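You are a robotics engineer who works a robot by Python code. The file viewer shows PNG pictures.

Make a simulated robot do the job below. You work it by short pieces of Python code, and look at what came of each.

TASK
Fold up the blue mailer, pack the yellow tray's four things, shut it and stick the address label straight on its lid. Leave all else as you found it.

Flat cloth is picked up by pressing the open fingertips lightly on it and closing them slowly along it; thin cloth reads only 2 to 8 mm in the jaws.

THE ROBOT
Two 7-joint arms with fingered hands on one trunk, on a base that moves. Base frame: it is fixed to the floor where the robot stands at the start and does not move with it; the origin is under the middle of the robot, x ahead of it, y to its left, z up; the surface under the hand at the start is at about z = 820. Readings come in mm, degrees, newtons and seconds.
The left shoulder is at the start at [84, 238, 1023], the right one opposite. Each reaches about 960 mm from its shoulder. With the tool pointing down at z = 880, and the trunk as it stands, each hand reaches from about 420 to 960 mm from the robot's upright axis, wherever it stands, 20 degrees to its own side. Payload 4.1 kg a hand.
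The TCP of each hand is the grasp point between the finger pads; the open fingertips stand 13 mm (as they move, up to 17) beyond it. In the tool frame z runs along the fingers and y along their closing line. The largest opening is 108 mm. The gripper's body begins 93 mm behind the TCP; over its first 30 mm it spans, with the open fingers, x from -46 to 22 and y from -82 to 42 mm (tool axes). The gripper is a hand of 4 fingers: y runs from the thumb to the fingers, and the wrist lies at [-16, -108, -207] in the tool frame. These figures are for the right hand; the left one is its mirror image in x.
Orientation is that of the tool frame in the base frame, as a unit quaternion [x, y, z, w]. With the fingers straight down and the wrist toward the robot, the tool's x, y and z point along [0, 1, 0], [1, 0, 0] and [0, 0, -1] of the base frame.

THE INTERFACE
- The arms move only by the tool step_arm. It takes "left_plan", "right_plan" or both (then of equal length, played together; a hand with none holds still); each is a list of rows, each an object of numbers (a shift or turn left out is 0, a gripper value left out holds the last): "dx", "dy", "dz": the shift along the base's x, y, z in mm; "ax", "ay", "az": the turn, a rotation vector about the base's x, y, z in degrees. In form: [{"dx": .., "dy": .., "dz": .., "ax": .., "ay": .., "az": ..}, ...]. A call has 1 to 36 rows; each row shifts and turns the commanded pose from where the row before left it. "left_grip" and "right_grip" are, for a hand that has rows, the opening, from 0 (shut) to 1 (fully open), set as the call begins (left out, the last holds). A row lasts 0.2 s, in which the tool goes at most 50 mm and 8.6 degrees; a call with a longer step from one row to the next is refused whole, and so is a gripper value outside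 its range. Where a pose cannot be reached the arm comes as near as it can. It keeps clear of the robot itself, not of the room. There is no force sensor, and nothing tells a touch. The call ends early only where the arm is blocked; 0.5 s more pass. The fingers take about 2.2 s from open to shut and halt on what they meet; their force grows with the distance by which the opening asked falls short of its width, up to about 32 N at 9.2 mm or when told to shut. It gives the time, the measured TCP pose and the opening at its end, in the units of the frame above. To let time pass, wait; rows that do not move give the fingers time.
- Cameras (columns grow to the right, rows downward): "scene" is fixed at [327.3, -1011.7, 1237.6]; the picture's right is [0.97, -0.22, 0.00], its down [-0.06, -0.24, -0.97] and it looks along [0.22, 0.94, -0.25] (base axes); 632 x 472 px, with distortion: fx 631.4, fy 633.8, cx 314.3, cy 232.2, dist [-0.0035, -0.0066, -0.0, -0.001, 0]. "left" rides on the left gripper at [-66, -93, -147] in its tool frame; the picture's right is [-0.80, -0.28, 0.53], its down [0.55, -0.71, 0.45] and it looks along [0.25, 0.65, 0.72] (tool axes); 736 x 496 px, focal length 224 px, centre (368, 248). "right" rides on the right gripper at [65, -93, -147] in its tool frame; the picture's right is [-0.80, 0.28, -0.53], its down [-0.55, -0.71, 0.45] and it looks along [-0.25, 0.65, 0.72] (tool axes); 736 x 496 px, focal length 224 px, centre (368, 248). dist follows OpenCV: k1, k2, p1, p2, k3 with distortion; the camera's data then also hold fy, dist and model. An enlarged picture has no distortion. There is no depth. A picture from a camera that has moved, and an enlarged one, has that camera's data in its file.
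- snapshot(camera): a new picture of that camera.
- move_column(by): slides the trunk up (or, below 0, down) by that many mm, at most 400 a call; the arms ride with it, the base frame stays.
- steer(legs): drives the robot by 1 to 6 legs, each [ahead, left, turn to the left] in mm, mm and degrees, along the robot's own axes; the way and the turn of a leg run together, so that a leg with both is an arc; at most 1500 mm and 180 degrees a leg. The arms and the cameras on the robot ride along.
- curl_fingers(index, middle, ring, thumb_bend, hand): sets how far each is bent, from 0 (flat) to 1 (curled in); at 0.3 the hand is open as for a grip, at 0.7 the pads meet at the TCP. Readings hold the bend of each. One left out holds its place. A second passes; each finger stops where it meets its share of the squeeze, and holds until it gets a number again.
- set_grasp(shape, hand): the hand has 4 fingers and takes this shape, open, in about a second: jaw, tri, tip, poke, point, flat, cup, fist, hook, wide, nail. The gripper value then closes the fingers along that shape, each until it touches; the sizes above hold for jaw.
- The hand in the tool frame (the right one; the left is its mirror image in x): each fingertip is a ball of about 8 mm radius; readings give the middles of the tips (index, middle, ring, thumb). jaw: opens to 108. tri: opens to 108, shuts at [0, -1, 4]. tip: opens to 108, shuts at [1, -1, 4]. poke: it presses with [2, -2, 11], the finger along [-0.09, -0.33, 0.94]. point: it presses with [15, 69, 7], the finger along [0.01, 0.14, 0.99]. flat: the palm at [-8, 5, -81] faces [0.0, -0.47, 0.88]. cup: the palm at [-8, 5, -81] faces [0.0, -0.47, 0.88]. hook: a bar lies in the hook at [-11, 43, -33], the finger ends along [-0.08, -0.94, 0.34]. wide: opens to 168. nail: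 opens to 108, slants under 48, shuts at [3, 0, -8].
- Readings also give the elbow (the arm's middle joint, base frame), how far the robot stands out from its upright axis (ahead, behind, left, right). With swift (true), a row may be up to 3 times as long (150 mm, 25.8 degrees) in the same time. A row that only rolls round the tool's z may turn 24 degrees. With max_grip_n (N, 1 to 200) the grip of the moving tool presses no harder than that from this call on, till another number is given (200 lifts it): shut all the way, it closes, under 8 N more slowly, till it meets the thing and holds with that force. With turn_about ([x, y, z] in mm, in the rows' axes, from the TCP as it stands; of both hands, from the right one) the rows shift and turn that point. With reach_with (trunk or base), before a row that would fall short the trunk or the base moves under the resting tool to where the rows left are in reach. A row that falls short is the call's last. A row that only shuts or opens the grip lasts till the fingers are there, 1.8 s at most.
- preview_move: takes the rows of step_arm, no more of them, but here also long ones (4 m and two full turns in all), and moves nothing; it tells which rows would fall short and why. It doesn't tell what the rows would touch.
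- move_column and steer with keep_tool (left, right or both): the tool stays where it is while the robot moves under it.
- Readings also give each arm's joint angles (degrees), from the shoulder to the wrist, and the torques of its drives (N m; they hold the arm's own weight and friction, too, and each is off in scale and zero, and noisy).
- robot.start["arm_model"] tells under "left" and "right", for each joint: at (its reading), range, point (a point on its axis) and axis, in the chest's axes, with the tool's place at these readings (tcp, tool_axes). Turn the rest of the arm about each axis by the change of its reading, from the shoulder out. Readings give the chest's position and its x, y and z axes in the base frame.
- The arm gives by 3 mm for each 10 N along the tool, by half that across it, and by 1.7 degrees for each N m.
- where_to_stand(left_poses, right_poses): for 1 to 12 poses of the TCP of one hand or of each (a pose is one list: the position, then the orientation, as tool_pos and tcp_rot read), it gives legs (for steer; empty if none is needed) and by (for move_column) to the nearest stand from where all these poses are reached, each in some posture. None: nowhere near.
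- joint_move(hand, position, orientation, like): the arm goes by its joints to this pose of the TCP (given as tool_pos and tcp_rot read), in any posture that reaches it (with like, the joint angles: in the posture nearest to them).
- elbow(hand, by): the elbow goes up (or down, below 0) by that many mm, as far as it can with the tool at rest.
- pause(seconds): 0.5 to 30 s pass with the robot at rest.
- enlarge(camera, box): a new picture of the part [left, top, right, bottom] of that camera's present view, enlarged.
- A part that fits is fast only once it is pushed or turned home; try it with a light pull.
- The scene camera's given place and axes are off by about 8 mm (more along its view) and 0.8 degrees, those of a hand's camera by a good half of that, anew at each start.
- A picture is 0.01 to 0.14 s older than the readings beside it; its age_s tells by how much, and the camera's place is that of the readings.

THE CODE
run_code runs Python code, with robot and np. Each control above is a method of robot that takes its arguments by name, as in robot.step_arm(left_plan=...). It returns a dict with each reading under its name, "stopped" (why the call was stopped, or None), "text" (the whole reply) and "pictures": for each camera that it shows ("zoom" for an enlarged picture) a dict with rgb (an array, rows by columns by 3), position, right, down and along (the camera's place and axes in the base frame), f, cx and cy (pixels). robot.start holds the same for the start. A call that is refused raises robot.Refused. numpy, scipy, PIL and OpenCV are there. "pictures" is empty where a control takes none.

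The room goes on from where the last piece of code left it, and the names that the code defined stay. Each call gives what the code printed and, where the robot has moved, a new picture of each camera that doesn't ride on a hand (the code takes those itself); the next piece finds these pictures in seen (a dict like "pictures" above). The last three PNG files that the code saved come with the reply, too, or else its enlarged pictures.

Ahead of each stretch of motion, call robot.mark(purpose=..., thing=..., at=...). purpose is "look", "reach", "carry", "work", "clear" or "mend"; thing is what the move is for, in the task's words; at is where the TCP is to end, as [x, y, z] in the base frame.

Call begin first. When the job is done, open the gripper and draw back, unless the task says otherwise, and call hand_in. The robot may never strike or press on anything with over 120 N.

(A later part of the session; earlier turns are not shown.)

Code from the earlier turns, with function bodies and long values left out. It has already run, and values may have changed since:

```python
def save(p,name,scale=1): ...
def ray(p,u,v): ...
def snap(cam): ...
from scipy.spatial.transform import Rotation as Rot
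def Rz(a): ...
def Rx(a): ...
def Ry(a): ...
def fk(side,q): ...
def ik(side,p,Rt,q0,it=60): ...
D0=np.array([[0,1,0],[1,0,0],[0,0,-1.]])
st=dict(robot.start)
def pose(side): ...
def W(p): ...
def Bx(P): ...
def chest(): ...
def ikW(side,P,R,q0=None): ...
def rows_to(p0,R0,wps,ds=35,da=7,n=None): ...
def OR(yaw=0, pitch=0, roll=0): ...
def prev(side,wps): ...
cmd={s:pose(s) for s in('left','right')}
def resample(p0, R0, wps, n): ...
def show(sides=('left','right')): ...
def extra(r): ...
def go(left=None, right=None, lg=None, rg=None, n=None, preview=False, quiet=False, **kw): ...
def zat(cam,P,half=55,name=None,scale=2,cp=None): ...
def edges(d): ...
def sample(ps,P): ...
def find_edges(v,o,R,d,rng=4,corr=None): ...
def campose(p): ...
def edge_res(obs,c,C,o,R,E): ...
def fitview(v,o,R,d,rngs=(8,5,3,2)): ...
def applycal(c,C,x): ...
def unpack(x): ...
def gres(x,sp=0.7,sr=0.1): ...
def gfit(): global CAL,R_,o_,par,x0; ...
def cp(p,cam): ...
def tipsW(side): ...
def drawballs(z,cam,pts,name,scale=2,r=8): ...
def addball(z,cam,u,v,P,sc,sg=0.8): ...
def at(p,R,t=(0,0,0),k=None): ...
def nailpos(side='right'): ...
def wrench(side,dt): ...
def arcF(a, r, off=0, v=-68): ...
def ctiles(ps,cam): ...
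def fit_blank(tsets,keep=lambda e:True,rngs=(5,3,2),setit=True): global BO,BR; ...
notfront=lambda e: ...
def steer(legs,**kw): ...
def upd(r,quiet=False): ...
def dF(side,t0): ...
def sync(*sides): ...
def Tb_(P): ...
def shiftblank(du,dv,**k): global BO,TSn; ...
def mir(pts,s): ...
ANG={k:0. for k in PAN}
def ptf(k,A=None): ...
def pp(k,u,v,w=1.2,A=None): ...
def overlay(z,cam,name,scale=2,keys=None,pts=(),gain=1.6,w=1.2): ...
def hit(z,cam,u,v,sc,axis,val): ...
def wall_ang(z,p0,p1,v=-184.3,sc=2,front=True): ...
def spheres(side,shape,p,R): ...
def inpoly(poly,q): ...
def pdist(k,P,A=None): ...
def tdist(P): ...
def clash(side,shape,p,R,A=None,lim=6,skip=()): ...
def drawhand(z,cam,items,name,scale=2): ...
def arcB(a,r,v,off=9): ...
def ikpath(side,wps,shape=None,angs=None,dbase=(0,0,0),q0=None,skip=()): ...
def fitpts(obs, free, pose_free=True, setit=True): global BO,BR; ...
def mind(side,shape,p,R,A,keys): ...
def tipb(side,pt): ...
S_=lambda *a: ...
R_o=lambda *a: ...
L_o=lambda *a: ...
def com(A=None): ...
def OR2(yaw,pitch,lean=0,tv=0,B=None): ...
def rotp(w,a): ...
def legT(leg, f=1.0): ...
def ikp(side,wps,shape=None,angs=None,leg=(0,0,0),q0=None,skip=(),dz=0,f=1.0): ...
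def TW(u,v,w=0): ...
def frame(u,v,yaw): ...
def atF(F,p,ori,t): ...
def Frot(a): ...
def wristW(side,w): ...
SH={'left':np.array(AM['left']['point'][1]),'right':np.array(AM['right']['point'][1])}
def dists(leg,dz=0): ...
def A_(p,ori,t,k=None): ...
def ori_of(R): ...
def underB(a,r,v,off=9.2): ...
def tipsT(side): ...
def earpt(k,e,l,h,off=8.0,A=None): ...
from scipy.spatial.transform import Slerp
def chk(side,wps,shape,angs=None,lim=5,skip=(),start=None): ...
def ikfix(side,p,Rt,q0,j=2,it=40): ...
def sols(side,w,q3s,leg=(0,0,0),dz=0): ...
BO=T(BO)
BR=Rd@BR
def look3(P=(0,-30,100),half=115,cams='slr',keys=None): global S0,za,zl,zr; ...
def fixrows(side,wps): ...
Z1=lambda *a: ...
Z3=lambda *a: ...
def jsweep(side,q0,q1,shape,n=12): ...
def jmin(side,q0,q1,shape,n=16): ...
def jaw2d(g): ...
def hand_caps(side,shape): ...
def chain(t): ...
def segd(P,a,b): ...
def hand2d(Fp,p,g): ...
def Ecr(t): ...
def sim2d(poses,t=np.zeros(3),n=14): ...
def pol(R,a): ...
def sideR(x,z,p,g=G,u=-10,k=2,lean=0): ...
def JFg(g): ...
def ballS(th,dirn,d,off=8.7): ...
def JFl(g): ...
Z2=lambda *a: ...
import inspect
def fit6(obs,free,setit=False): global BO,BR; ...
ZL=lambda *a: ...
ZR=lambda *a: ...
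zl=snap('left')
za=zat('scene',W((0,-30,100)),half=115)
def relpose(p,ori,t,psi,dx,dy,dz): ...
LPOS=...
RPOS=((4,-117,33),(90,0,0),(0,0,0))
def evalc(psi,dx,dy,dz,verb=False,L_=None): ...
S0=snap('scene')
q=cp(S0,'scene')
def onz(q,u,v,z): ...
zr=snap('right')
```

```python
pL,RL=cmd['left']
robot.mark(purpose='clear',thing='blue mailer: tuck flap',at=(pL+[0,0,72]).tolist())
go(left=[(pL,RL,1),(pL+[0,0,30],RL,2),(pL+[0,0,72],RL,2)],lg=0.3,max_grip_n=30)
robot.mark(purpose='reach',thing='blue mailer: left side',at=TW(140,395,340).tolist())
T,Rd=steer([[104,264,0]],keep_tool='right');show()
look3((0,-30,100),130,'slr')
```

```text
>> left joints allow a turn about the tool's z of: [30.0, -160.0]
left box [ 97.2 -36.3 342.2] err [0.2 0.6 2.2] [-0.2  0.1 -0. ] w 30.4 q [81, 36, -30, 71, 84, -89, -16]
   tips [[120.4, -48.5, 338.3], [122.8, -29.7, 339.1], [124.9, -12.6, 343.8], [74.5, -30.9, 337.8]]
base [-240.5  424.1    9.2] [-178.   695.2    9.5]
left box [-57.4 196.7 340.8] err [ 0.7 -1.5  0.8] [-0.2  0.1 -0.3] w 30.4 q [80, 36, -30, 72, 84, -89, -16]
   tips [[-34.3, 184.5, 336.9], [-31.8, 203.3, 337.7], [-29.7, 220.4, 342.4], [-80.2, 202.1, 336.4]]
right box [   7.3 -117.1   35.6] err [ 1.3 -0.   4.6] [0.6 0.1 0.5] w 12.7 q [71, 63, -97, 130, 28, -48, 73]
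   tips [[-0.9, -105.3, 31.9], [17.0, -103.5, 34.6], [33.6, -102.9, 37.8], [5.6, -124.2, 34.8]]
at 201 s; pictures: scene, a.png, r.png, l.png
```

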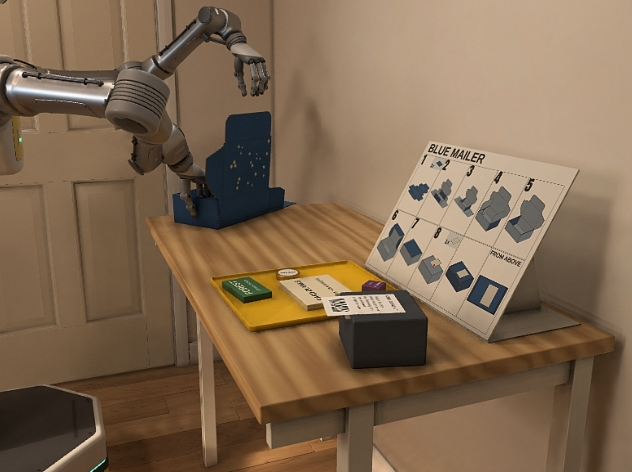

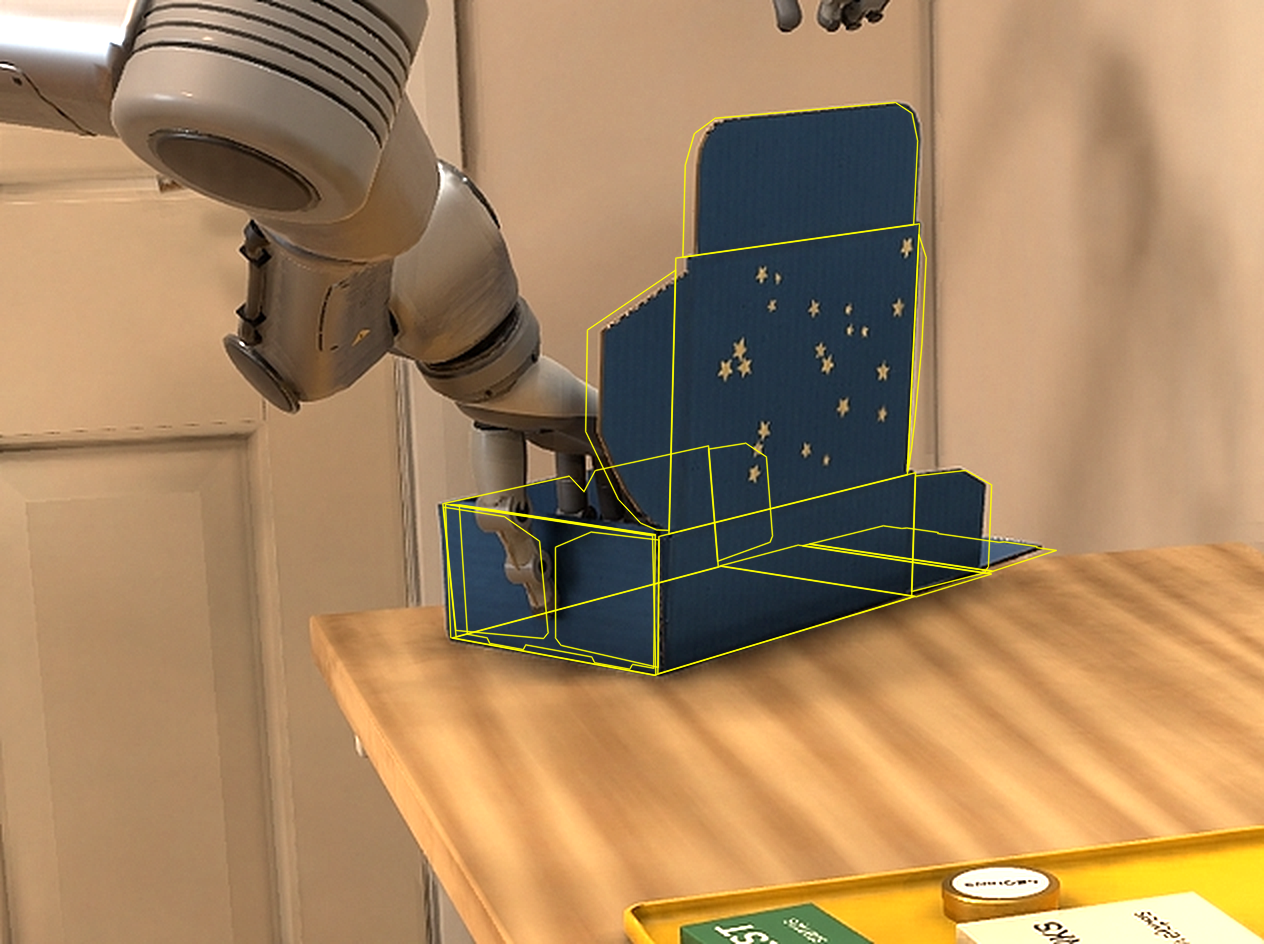

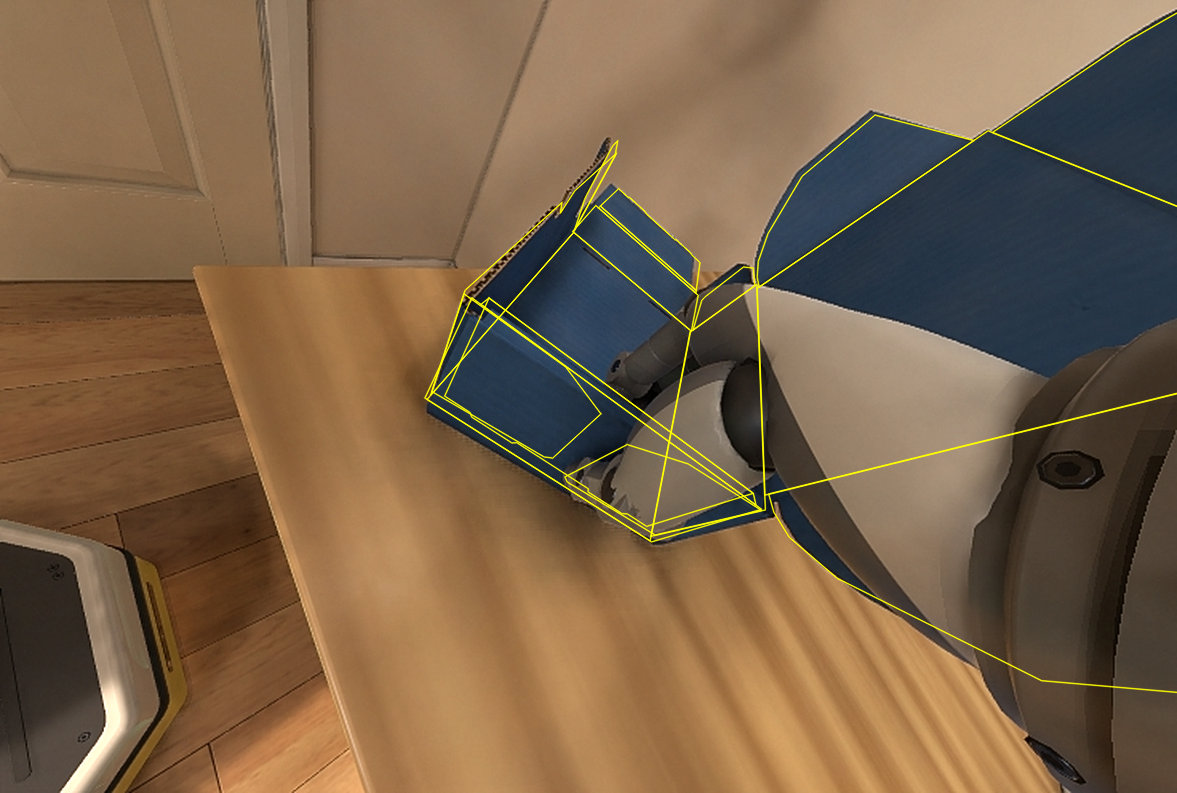

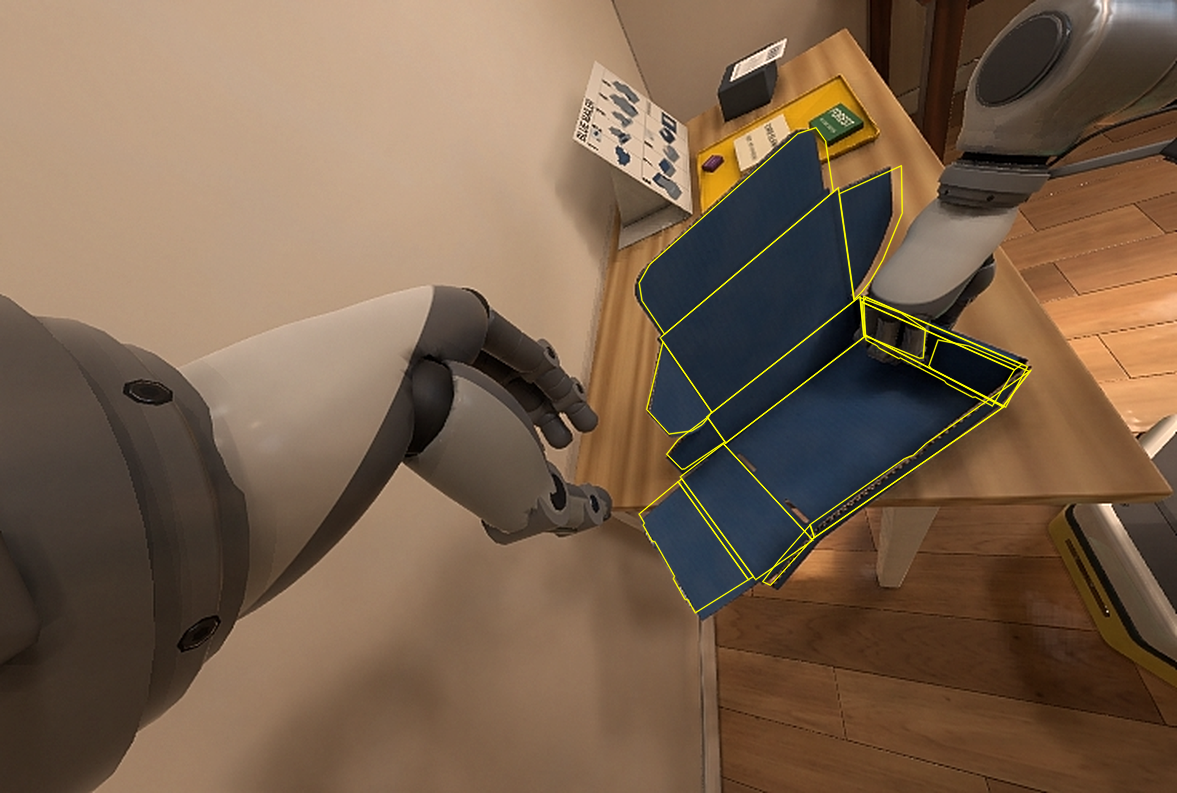

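```python
p,R=pose('right');cmd['right']=(p-BR@np.array([-2.0,0.3,4.7]),cmd['right'][1])
pr=Bx(cmd['right'][0]);print(pr,ori_of(cmd['right'][1]))
BO0,BR0=BO.copy(),BR.copy()
BO2=TW(-22,172,0);BR2=Rz(9.15+2)
R2=OR2(90,-1,0,B=BR2);P2=BO2+BR2@np.array([pr[0],pr[1],31])
P1=cmd['right'][0];R1=cmd['right'][1];sl=Slerp([0,1],Rot.from_matrix([R1,R2]))
wR=[(P1+(P2-P1)*t+[0,0,dz],sl(t).as_matrix(),k) for t,dz,k in((0.02,6,1),(0.12,7,2),(0.88,7,7),(0.98,6,2),(1,0,2))]
Pd=BO2+BR2@pp('dL',256,104.9+32,1.2);Pd[2]=820.5+320
wL=[(Pd,OR2(30,0,0,B=BR2),14)]
go(left=wL,right=wR,preview=True)
ikp('right',wR);ikp('left',wL)
```

```text
[   9.25221343 -117.44798642   30.9       ] 90.66615363283638
every row is in reach
left fingertips at the last pose, as now bent (base frame): [[495.0, 850.0, 1138.0], [483.0, 864.0, 1139.0], [471.0, 877.0, 1142.0], [451.0, 827.0, 1140.0]]
right fingertips at the last pose, as now bent (base frame): [[447.0, 598.0, 852.0], [465.0, 602.0, 854.0], [481.0, 607.0, 858.0], [457.0, 580.0, 855.0]]
[  12 -118   37] [ 53  59 -72 130  37 -59  55] e 0.0 mg 14 elbT [-281. -241.  260.] 
[  23 -118   38] [ 49  59 -66 128  43 -58  43] e 0.0 mg 16 elbT [-293. -247.  248.] 
[ 112 -120   38] [ 52  59 -53 105  97 -62 -38] e 0.0 mg 39 elbT [-283. -246.  267.] 
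[ 124 -120   37] [ 51  57 -48 101 100 -69 -46] e 0.0 mg 43 elbT [-279. -237.  254.] 
[ 126 -120   31] [ 50  56 -48 100 100 -70 -48] e 0.0 mg 44 elbT [-278. -234.  249.] 
[-49  67 320] [111  40 -88 103  80 -94 115] e 0.0 mg 21 elbT [-193.  578.  544.]
at 201 s; pictures: scene
```

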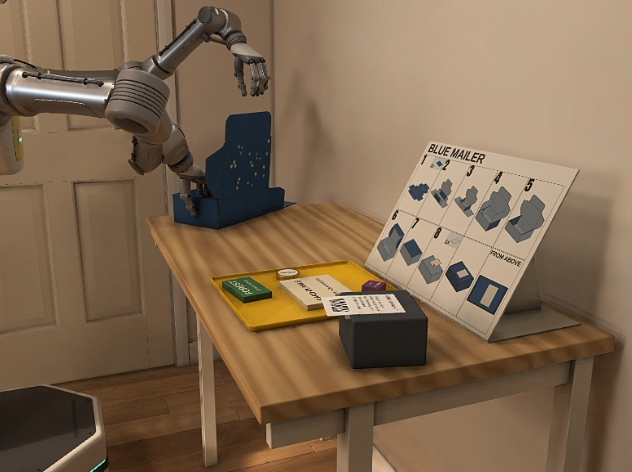

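```python
robot.mark(purpose='carry',thing='blue mailer',at=P2.tolist())
go(left=wL,right=wR)
BO,BR=BO2.copy(),BR2.copy()
look3((0,20,120),130,'slr')
```

```text
>> left joints allow a turn about the tool's z of: [180.0, -90.0]
  >> right joints allow a turn about the tool's z of: [190.0, -360.0]
left box [-47.4  64.  323.1] err [ 2.  -3.2  3.1] [-0.4 -0.2 -0.5] w 30.4 q [92, 34, -62, 102, 64, -116, 108]
   tips [[-37.2, 87.8, 317.8], [-56.0, 88.7, 318.6], [-73.2, 89.7, 323.3], [-50.9, 40.7, 320.1]]
right box [ 124.8 -120.1   36.4] err [-1.4  0.3  5.4] [0.1 0.6 0.4] w 8.5 q [101, 55, -144, 91, 10, 37, 58]
   tips [[108.5, -124.9, 31.9], [119.8, -105.4, 33.7], [128.6, -90.8, 37.8], [131.0, -125.0, 34.6]]
at 205 s; pictures: scene, a.png, r.png, l.png
```

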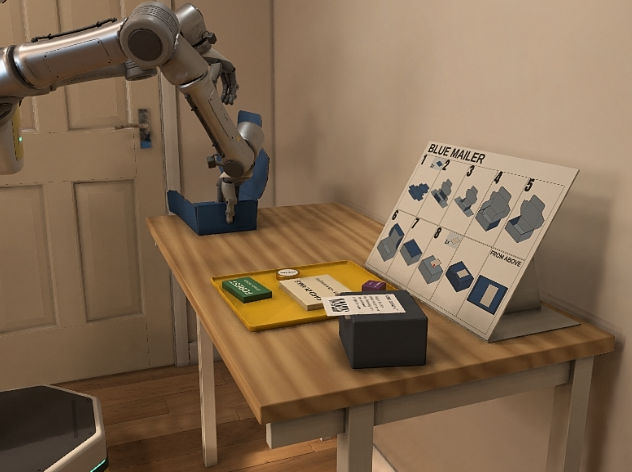

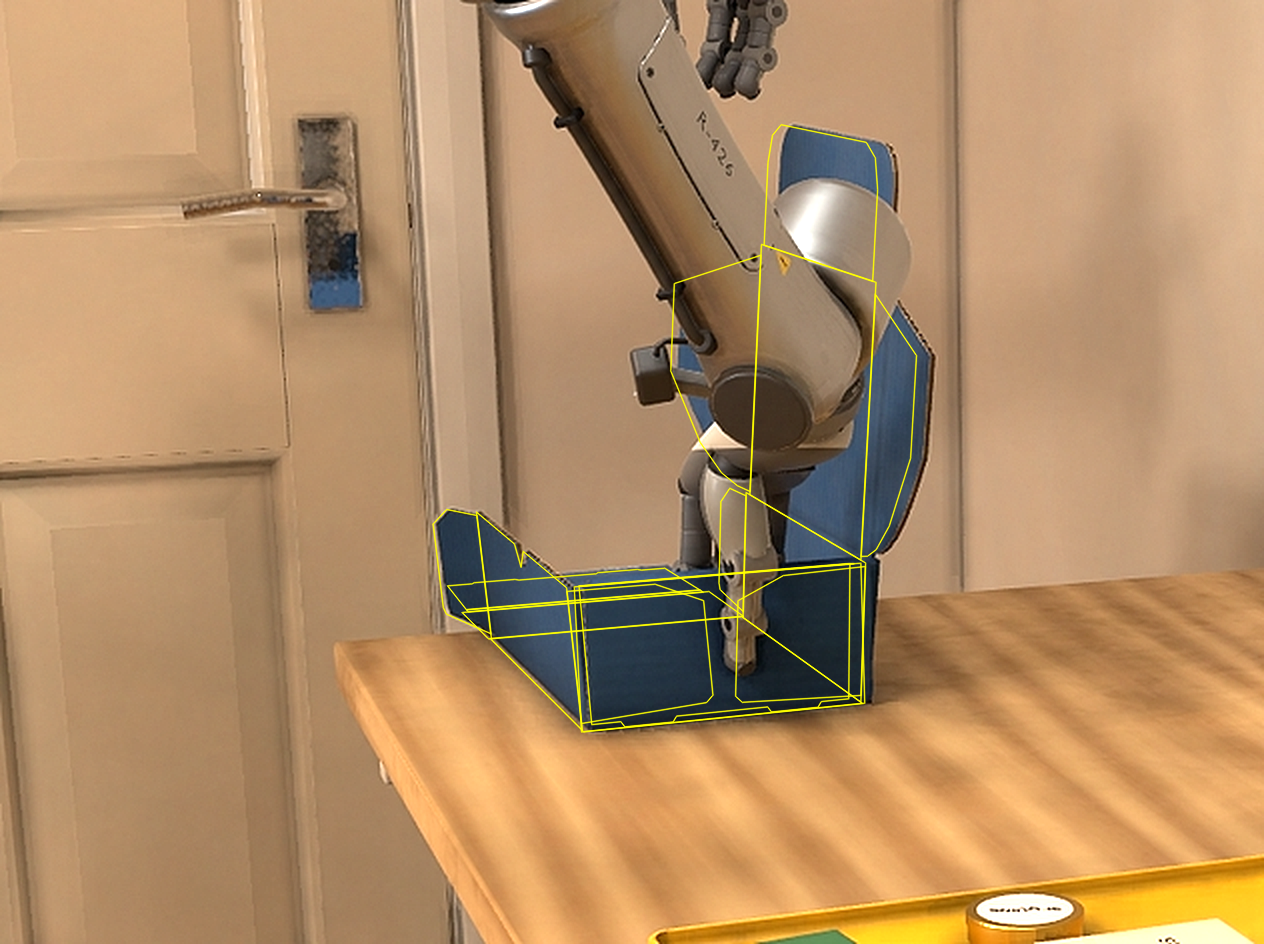

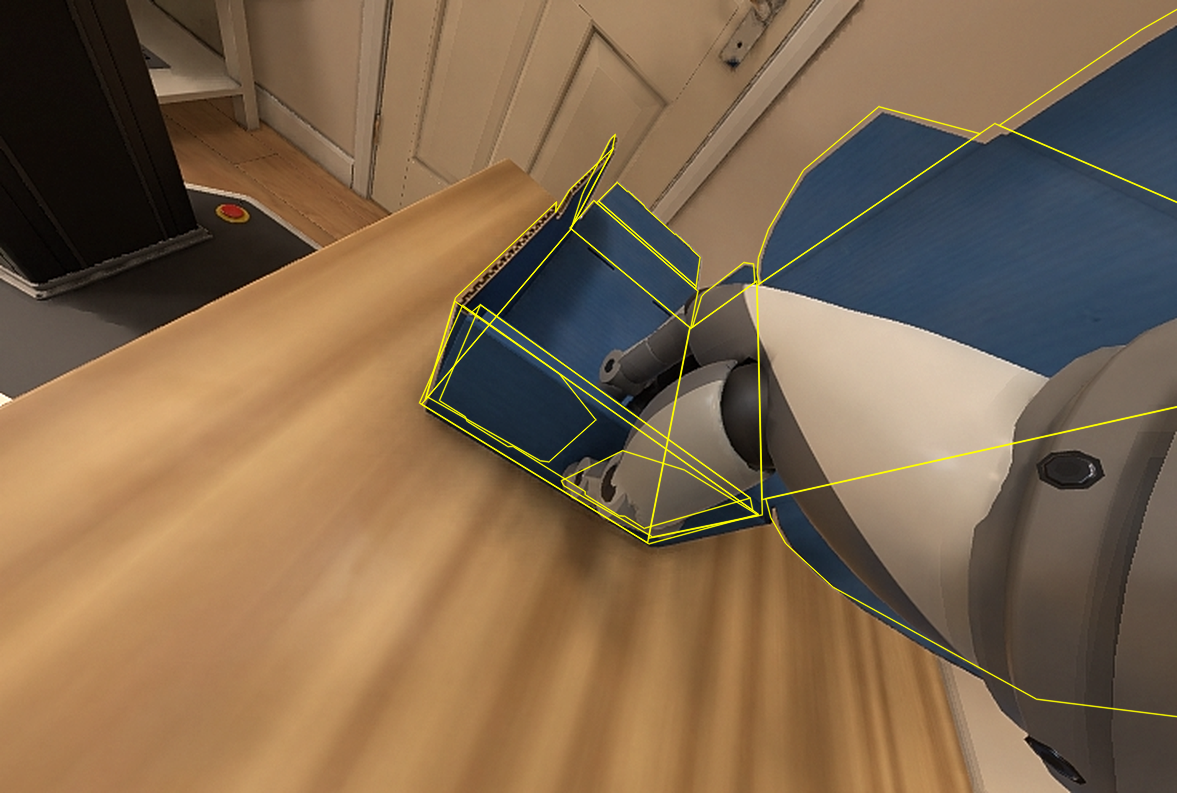

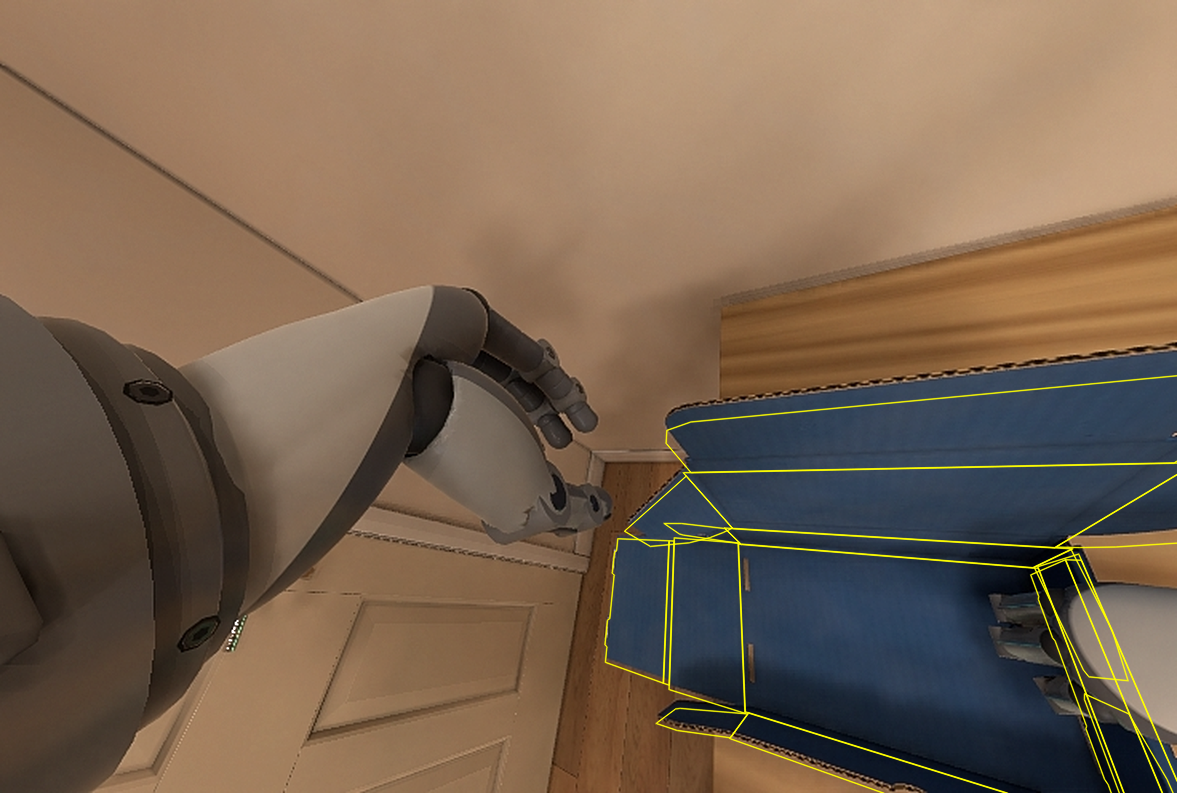

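```python
overlay(za,'scene','a.png',scale=2.0,keys=[]);overlay(zl,'left','l.png',scale=1.6,gain=1.6,keys=[])
zL2=zat('left',W((30,130,80)),half=130,cp=zl);overlay(zL2,'left','r.png',scale=1.6,gain=1.8,keys=[])
```

```text
at 205 s; pictures: a.png, l.png, r.png
```

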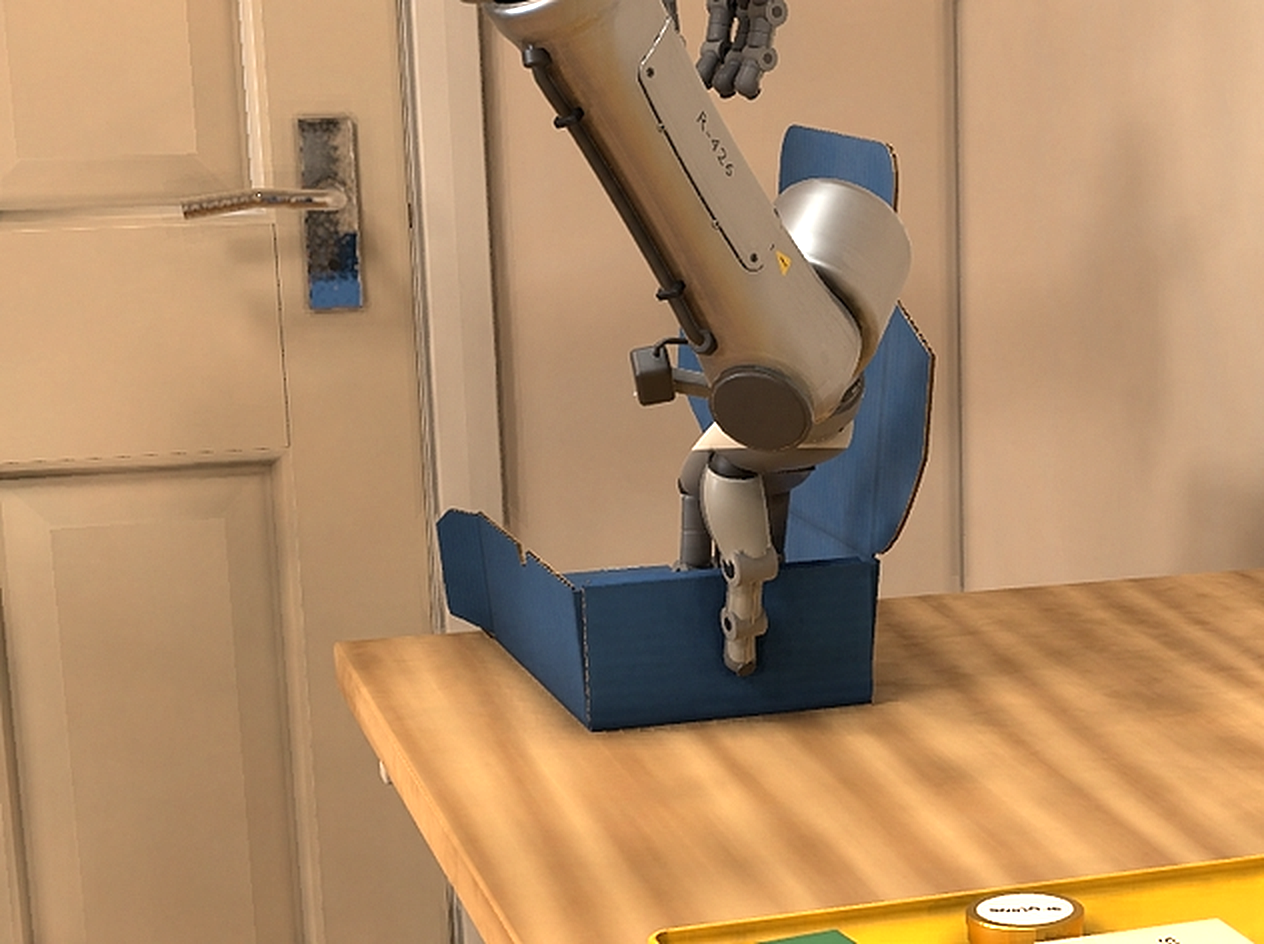

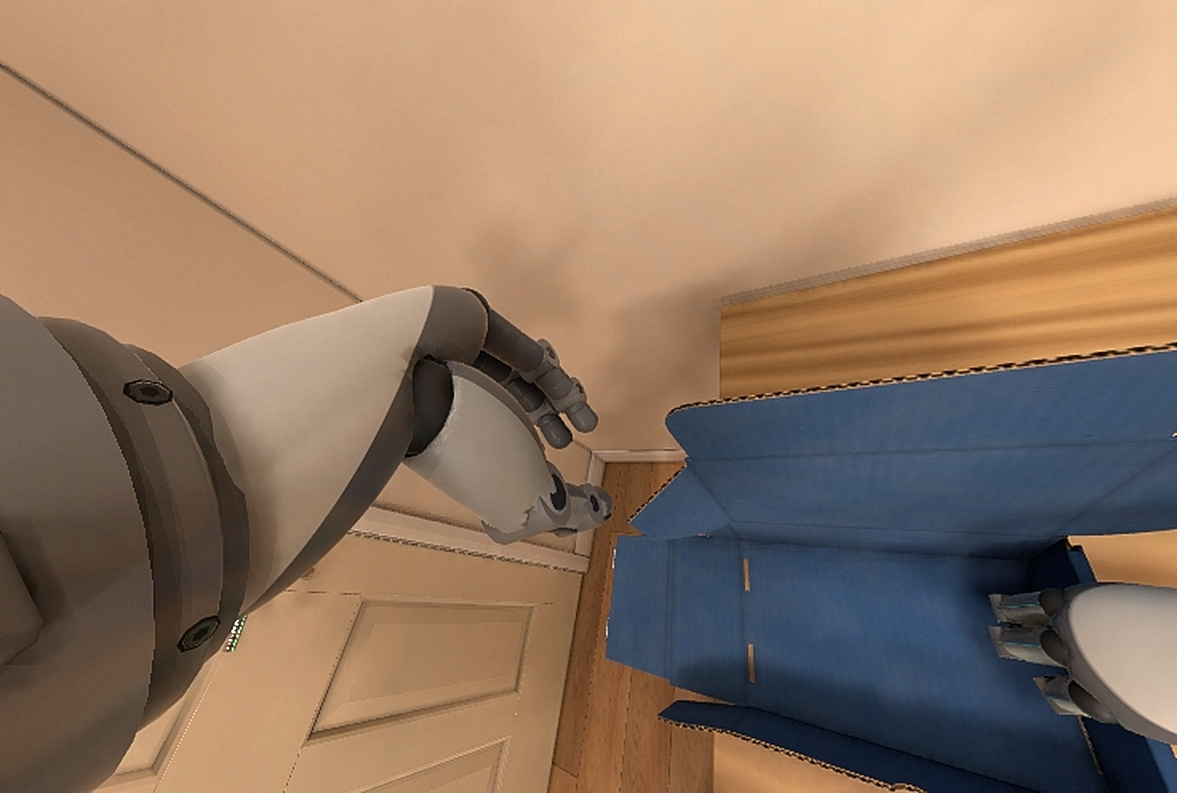

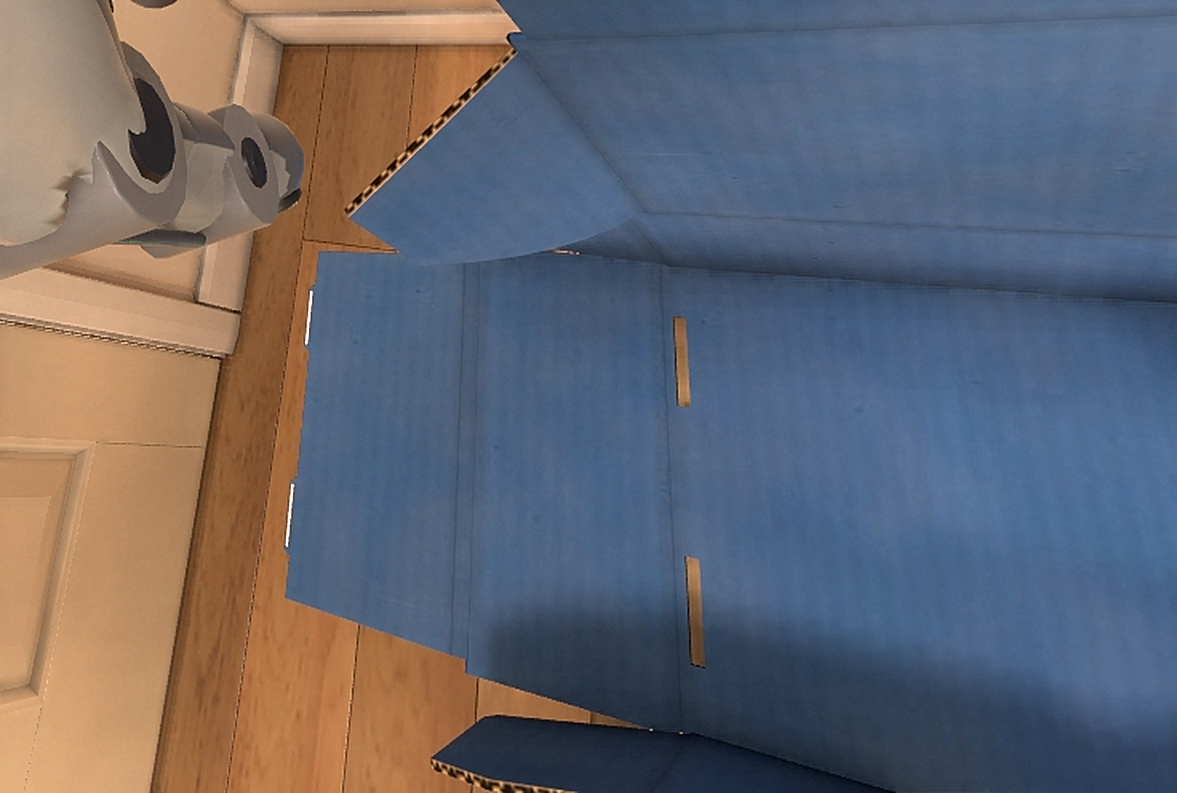

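```python
obs=[S_(591,731,'SR',-77.5,-116,0),S_(871,703,'SR',77.5,-116,0),S_(879,559,'B',153,-113,0),S_(578,589,'F',-153,-113,0),S_(481,513,'F',-153,113,0),S_(935,355,'dR',271.8,-171.9,1),S_(437,524,'eFL',-135.2,184.3,1),S_(449,612,'eFL',-81,183,1),S_(791,125,'T',373,80,1),S_(888,144,'T',373,-80,1),
ZL(680,317,'base',55,109,2.4),ZL(684,406,'base',25,109,2.4),ZL(692,558,'base',-25,109,2.4),ZL(699,667,'base',-55,109,2.4),ZL(286,597,'IL',-70.5,273.8,2),ZL(318,252,'IL',70.5,273.8,2),ZL(466,672,'SL',-77.5,193,2),
ZL(348,213,'dL',271.8,171.9,1.2),ZL(515,50,'dL',295.7,104.9,1.2),ZL(510,35,'lid',302,105,1.2),ZL(432,763,'eFL',-135.2,184.3,1.2),ZL(483,716,'eFL',-81,183,1.2),L_o(1068,538,'B',153,-113,1)]
fit6(obs,['B','lid','F','dL','dR','eFL','T','SL'],True)
print('box in table',Tb_(BO),np.degrees(np.arctan2(BR[1,0],BR[0,0]))-9.15)
def dpose(side,e,ub=256,d=32,A=None,k=None,dyaw=0,dz=0):
    A=dict(A or ANG);kk='dL' if side=='left' else 'dR';sv=1 if side=='left' else -1;A[kk]=e
    P=pp(kk,ub,sv*(104.9+d),1.2,A)+[0,0,dz];Rk,_=ptf(kk,A)
    R=BR@Rk@Ry(90)@Rz(dyaw)@D0
    return (W(P),R) if k is None else (W(P),R,k)
w=dpose('left',ANG['dL']);print(Bx(w[0]),(BR.T@w[1]).round(2))
```

```text
shift [ 4.5 -0.7  0.3] roll,pitch,dz [-0.  -0.1 -0.2] {'B': 85.5, 'lid': -1.7, 'F': 86.8, 'dL': 35.4, 'dR': -0.5, 'eFL': -11.0, 'T': 2.8, 'SL': -0.2} res [0.6 1.6 1.6 1.6 0.5 0.1 1.5 0.9 1.7 1.7 1.1 0.3 0.6 1.  0.5 0.2 0.3 0.7
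 0.6 0.9 0.5 2.2 0.2]
box in table [-17.51649059 171.41835332   0.        ] 2.2683573346944073
[ 75.19369624 130.99675972 182.06578338] [[-0.58  0.81 -0.11]
 [ 0.82  0.58  0.  ]
 [ 0.06 -0.09 -0.99]]
at 205 s; pictures: none, as the robot has not moved
```

```python
e0=ANG['dL']
wA=fixrows('left',[dpose('left',e0,dz=60,k=3),dpose('left',e0,k=3)])
chk('left',wA,0.3)
es=[25,10,-5,-20,-35,-50]
wB=[dpose('left',e,k=2) for e in es]
chk('left',wB,0.02,[dict(dL=e) for e in es],start=wA[-1][:2],skip=('dL',))
go(left=wA+wB,preview=True);ikp('left',wA+wB)
```

```text
0 [ 75 131 242] wr 583 
1 [ 75 131 182] wr 576 
0 [ 80 134 182] wr 564 
1 [ 88 136 181] wr 555 
2 [ 96 137 180] wr 554 
3 [104 135 179] wr 564 
4 [112 131 178] wr 581 
5 [118 125 177] wr 606 
every row is in reach
left fingertips at the last pose, as now bent (base frame): [[534.0, 822.0, 994.0], [546.0, 837.0, 993.0], [557.0, 850.0, 996.0], [504.0, 861.0, 999.0]]
[ 75 131 242] [106  36 -91  98  82 -93 118] e 0.0 mg 22 elbT [-171.  558.  507.] 
[ 75 131 182] [100  34 -92  99  76 -91 121] e 0.0 mg 24 elbT [-160.  560.  465.] 
[ 80 134 182] [ 96  37 -88 101  70 -89 112] e 0.0 mg 26 elbT [-161.  585.  447.] 
[ 88 136 181] [ 90  40 -83 103  64 -83  96] e 0.0 mg 32 elbT [-165.  616.  420.] 
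[ 96 137 180] [ 86  43 -77 103  62 -77  80] e 0.0 mg 38 elbT [-171.  638.  396.] 
[104 135 179] [ 82  44 -72 101  64 -70  61] e 0.0 mg 43 elbT [-176.  650.  376.] 
[112 131 178] [ 79  43 -67  97  71 -65  41] e 0.0 mg 47 elbT [-177.  653.  360.] 
[118 125 177] [ 77  41 -62  91  80 -64  18] e 0.0 mg 51 elbT [-174.  644.  344.]
at 205 s; pictures: scene
```

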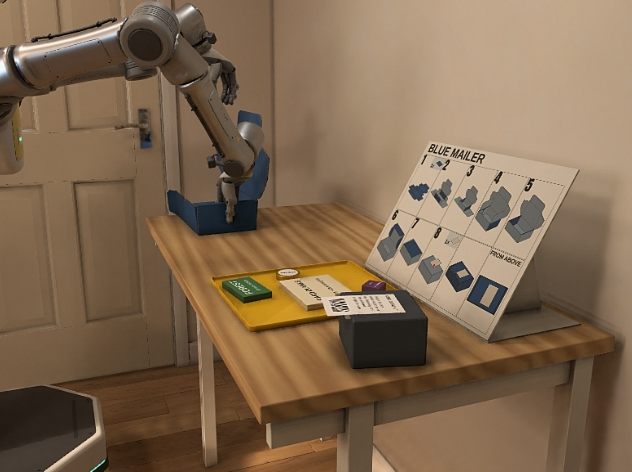

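```python
robot.mark(purpose='reach',thing='blue mailer: left dust flap',at=wA[-1][0].tolist())
go(left=wA)
upd(robot.step_arm(left_plan=[{'dx':0}],left_grip=0.0,max_grip_n=20));show(('left',))
robot.mark(purpose='work',thing='blue mailer: left dust flap',at=wB[-1][0].tolist())
go(left=wB[:4]);ANG['dL']=-20
look3((0,20,120),130,'slr')
```

```text
>> left joints allow a turn about the tool's z of: [180.0, -80.0]
left box [ 75.7 131.6 182.9] err [0.5 0.6 0.8] [-0.2  0.3 -0.3] w 30.4 q [95, 34, -84, 99, 72, -98, 119]
   tips [[100.0, 138.4, 174.9], [89.1, 153.7, 177.0], [79.8, 167.8, 182.9], [55.0, 119.8, 182.1]]
left box [ 76.2 130.7 183.5] err [ 1.1 -0.3  1.4] [-0.1  0.2 -0.3] w 1.4 q [95, 34, -84, 99, 72, -98, 119]
   tips [[80.7, 124.8, 178.9], [72.9, 140.9, 180.6], [62.9, 154.3, 184.9], [65.1, 123.3, 181.8]]
  >> left joints allow a turn about the tool's z of: [110.0, -130.0]
left box [103.5 132.  179.7] err [-1.  -3.   0.8] [-0.3  0.1 -0.2] w 0.1 q [89, 45, -81, 102, 68, -64, 64]
   tips [[102.4, 124.1, 176.4], [108.3, 140.1, 176.0], [114.2, 156.8, 178.7], [91.8, 135.6, 178.7]]
at 211 s; pictures: scene, a.png, r.png, l.png
```

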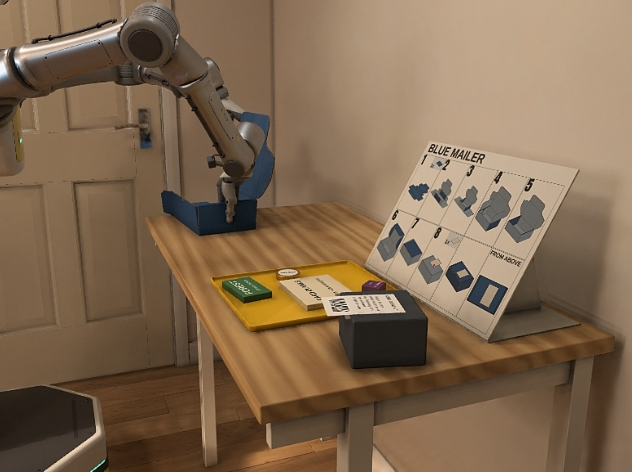

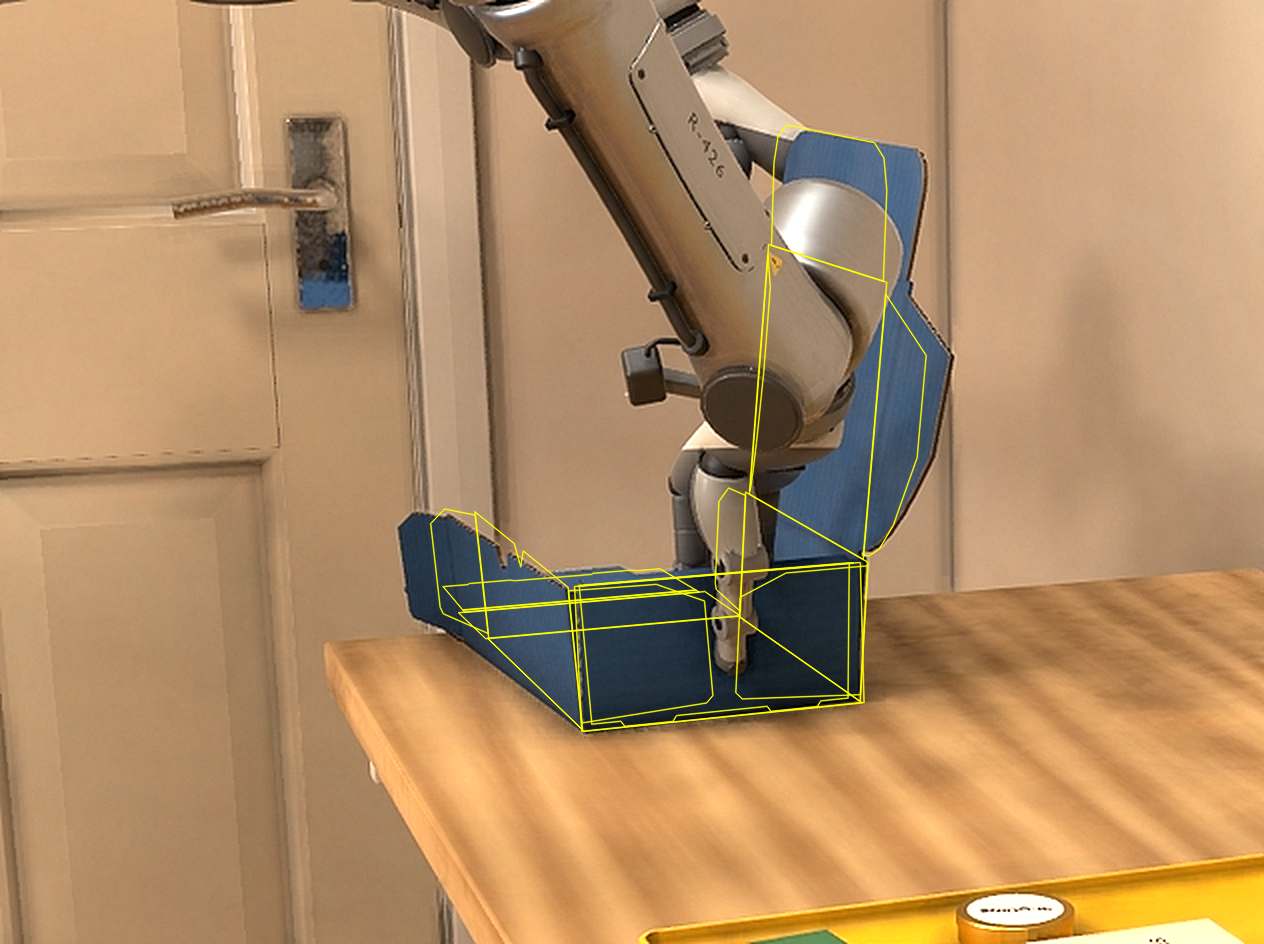

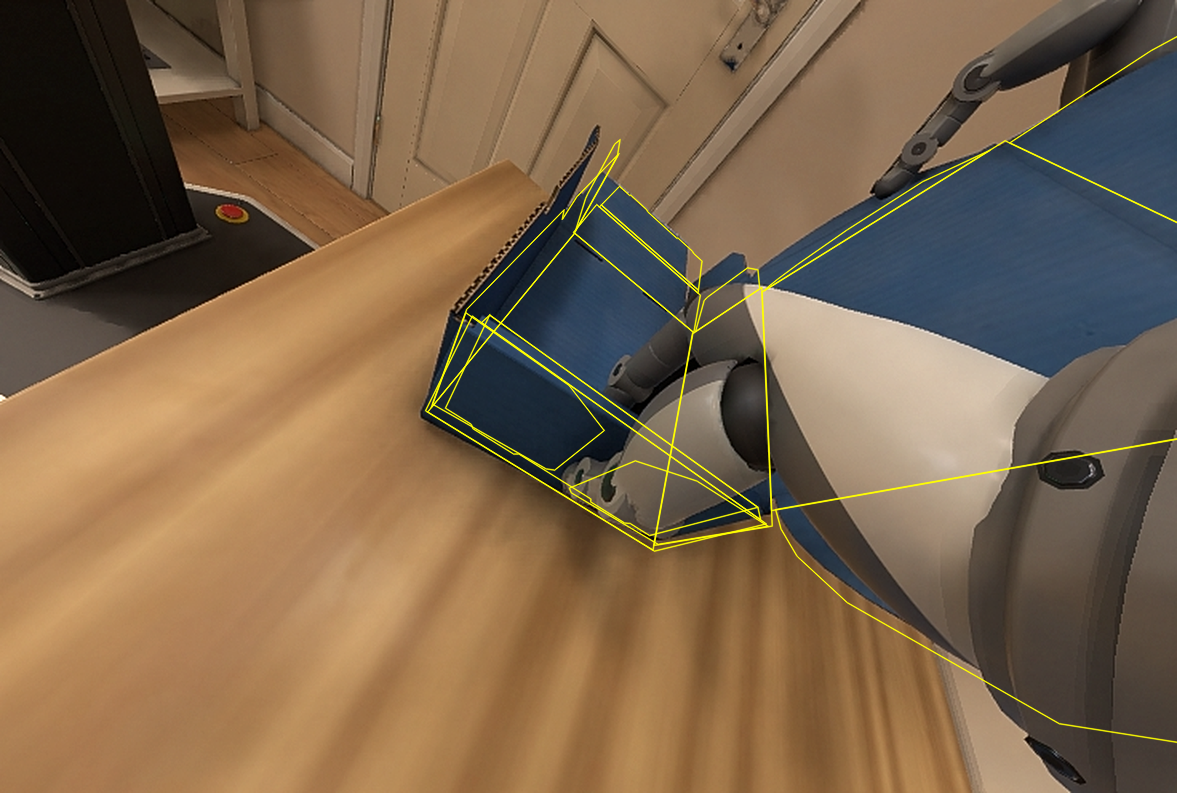

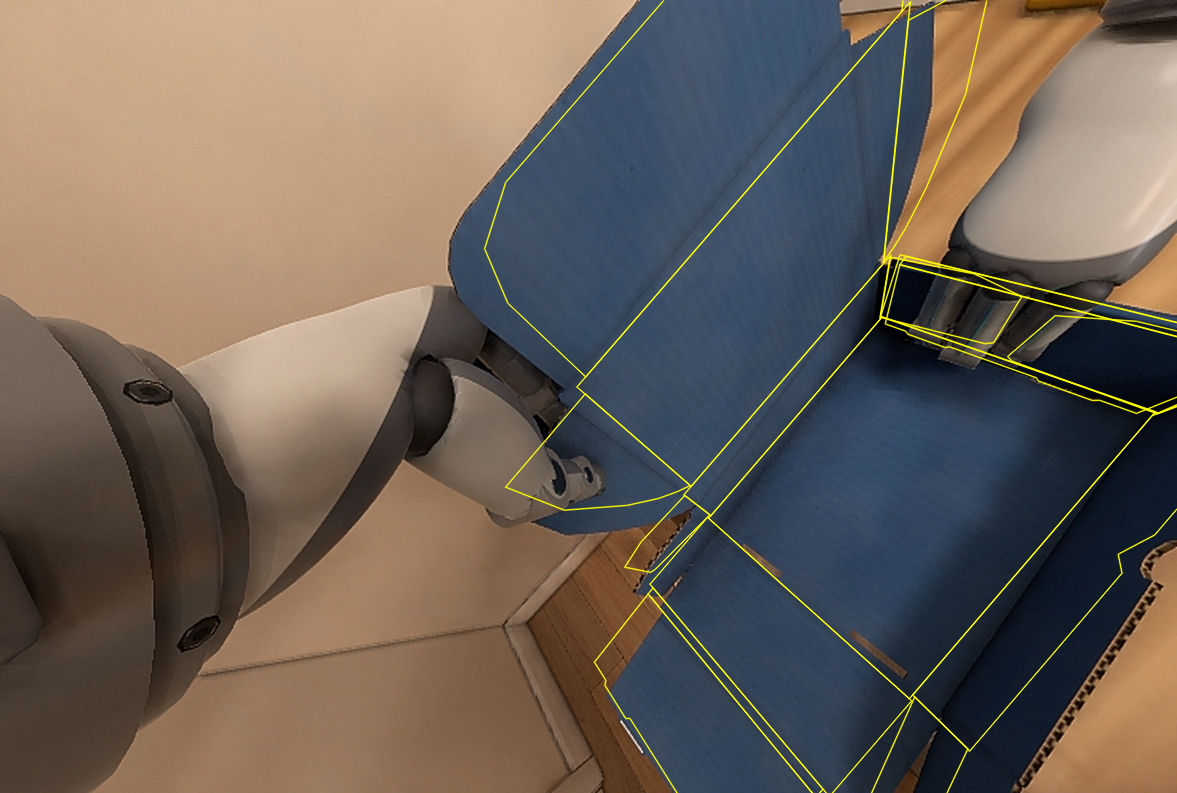

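```python
overlay(za,'scene','a.png',scale=2.0,keys=[]);overlay(zl,'left','l.png',scale=1.6,gain=1.6,keys=[])
zL2=zat('left',W((90,130,140)),half=110,cp=zl);overlay(zL2,'left','r.png',scale=1.6,gain=1.8,keys=[])
print(st['left_fingertips'],st['left_bend'])
```

```text
[[-7.6, 2.0, 3.4], [9.4, 2.0, 3.1], [27.0, 1.5, -0.3], [-0.6, -12.1, 2.3]] [0.71, 0.71, 0.72, 0.66]
at 211 s; pictures: a.png, l.png, r.png
```

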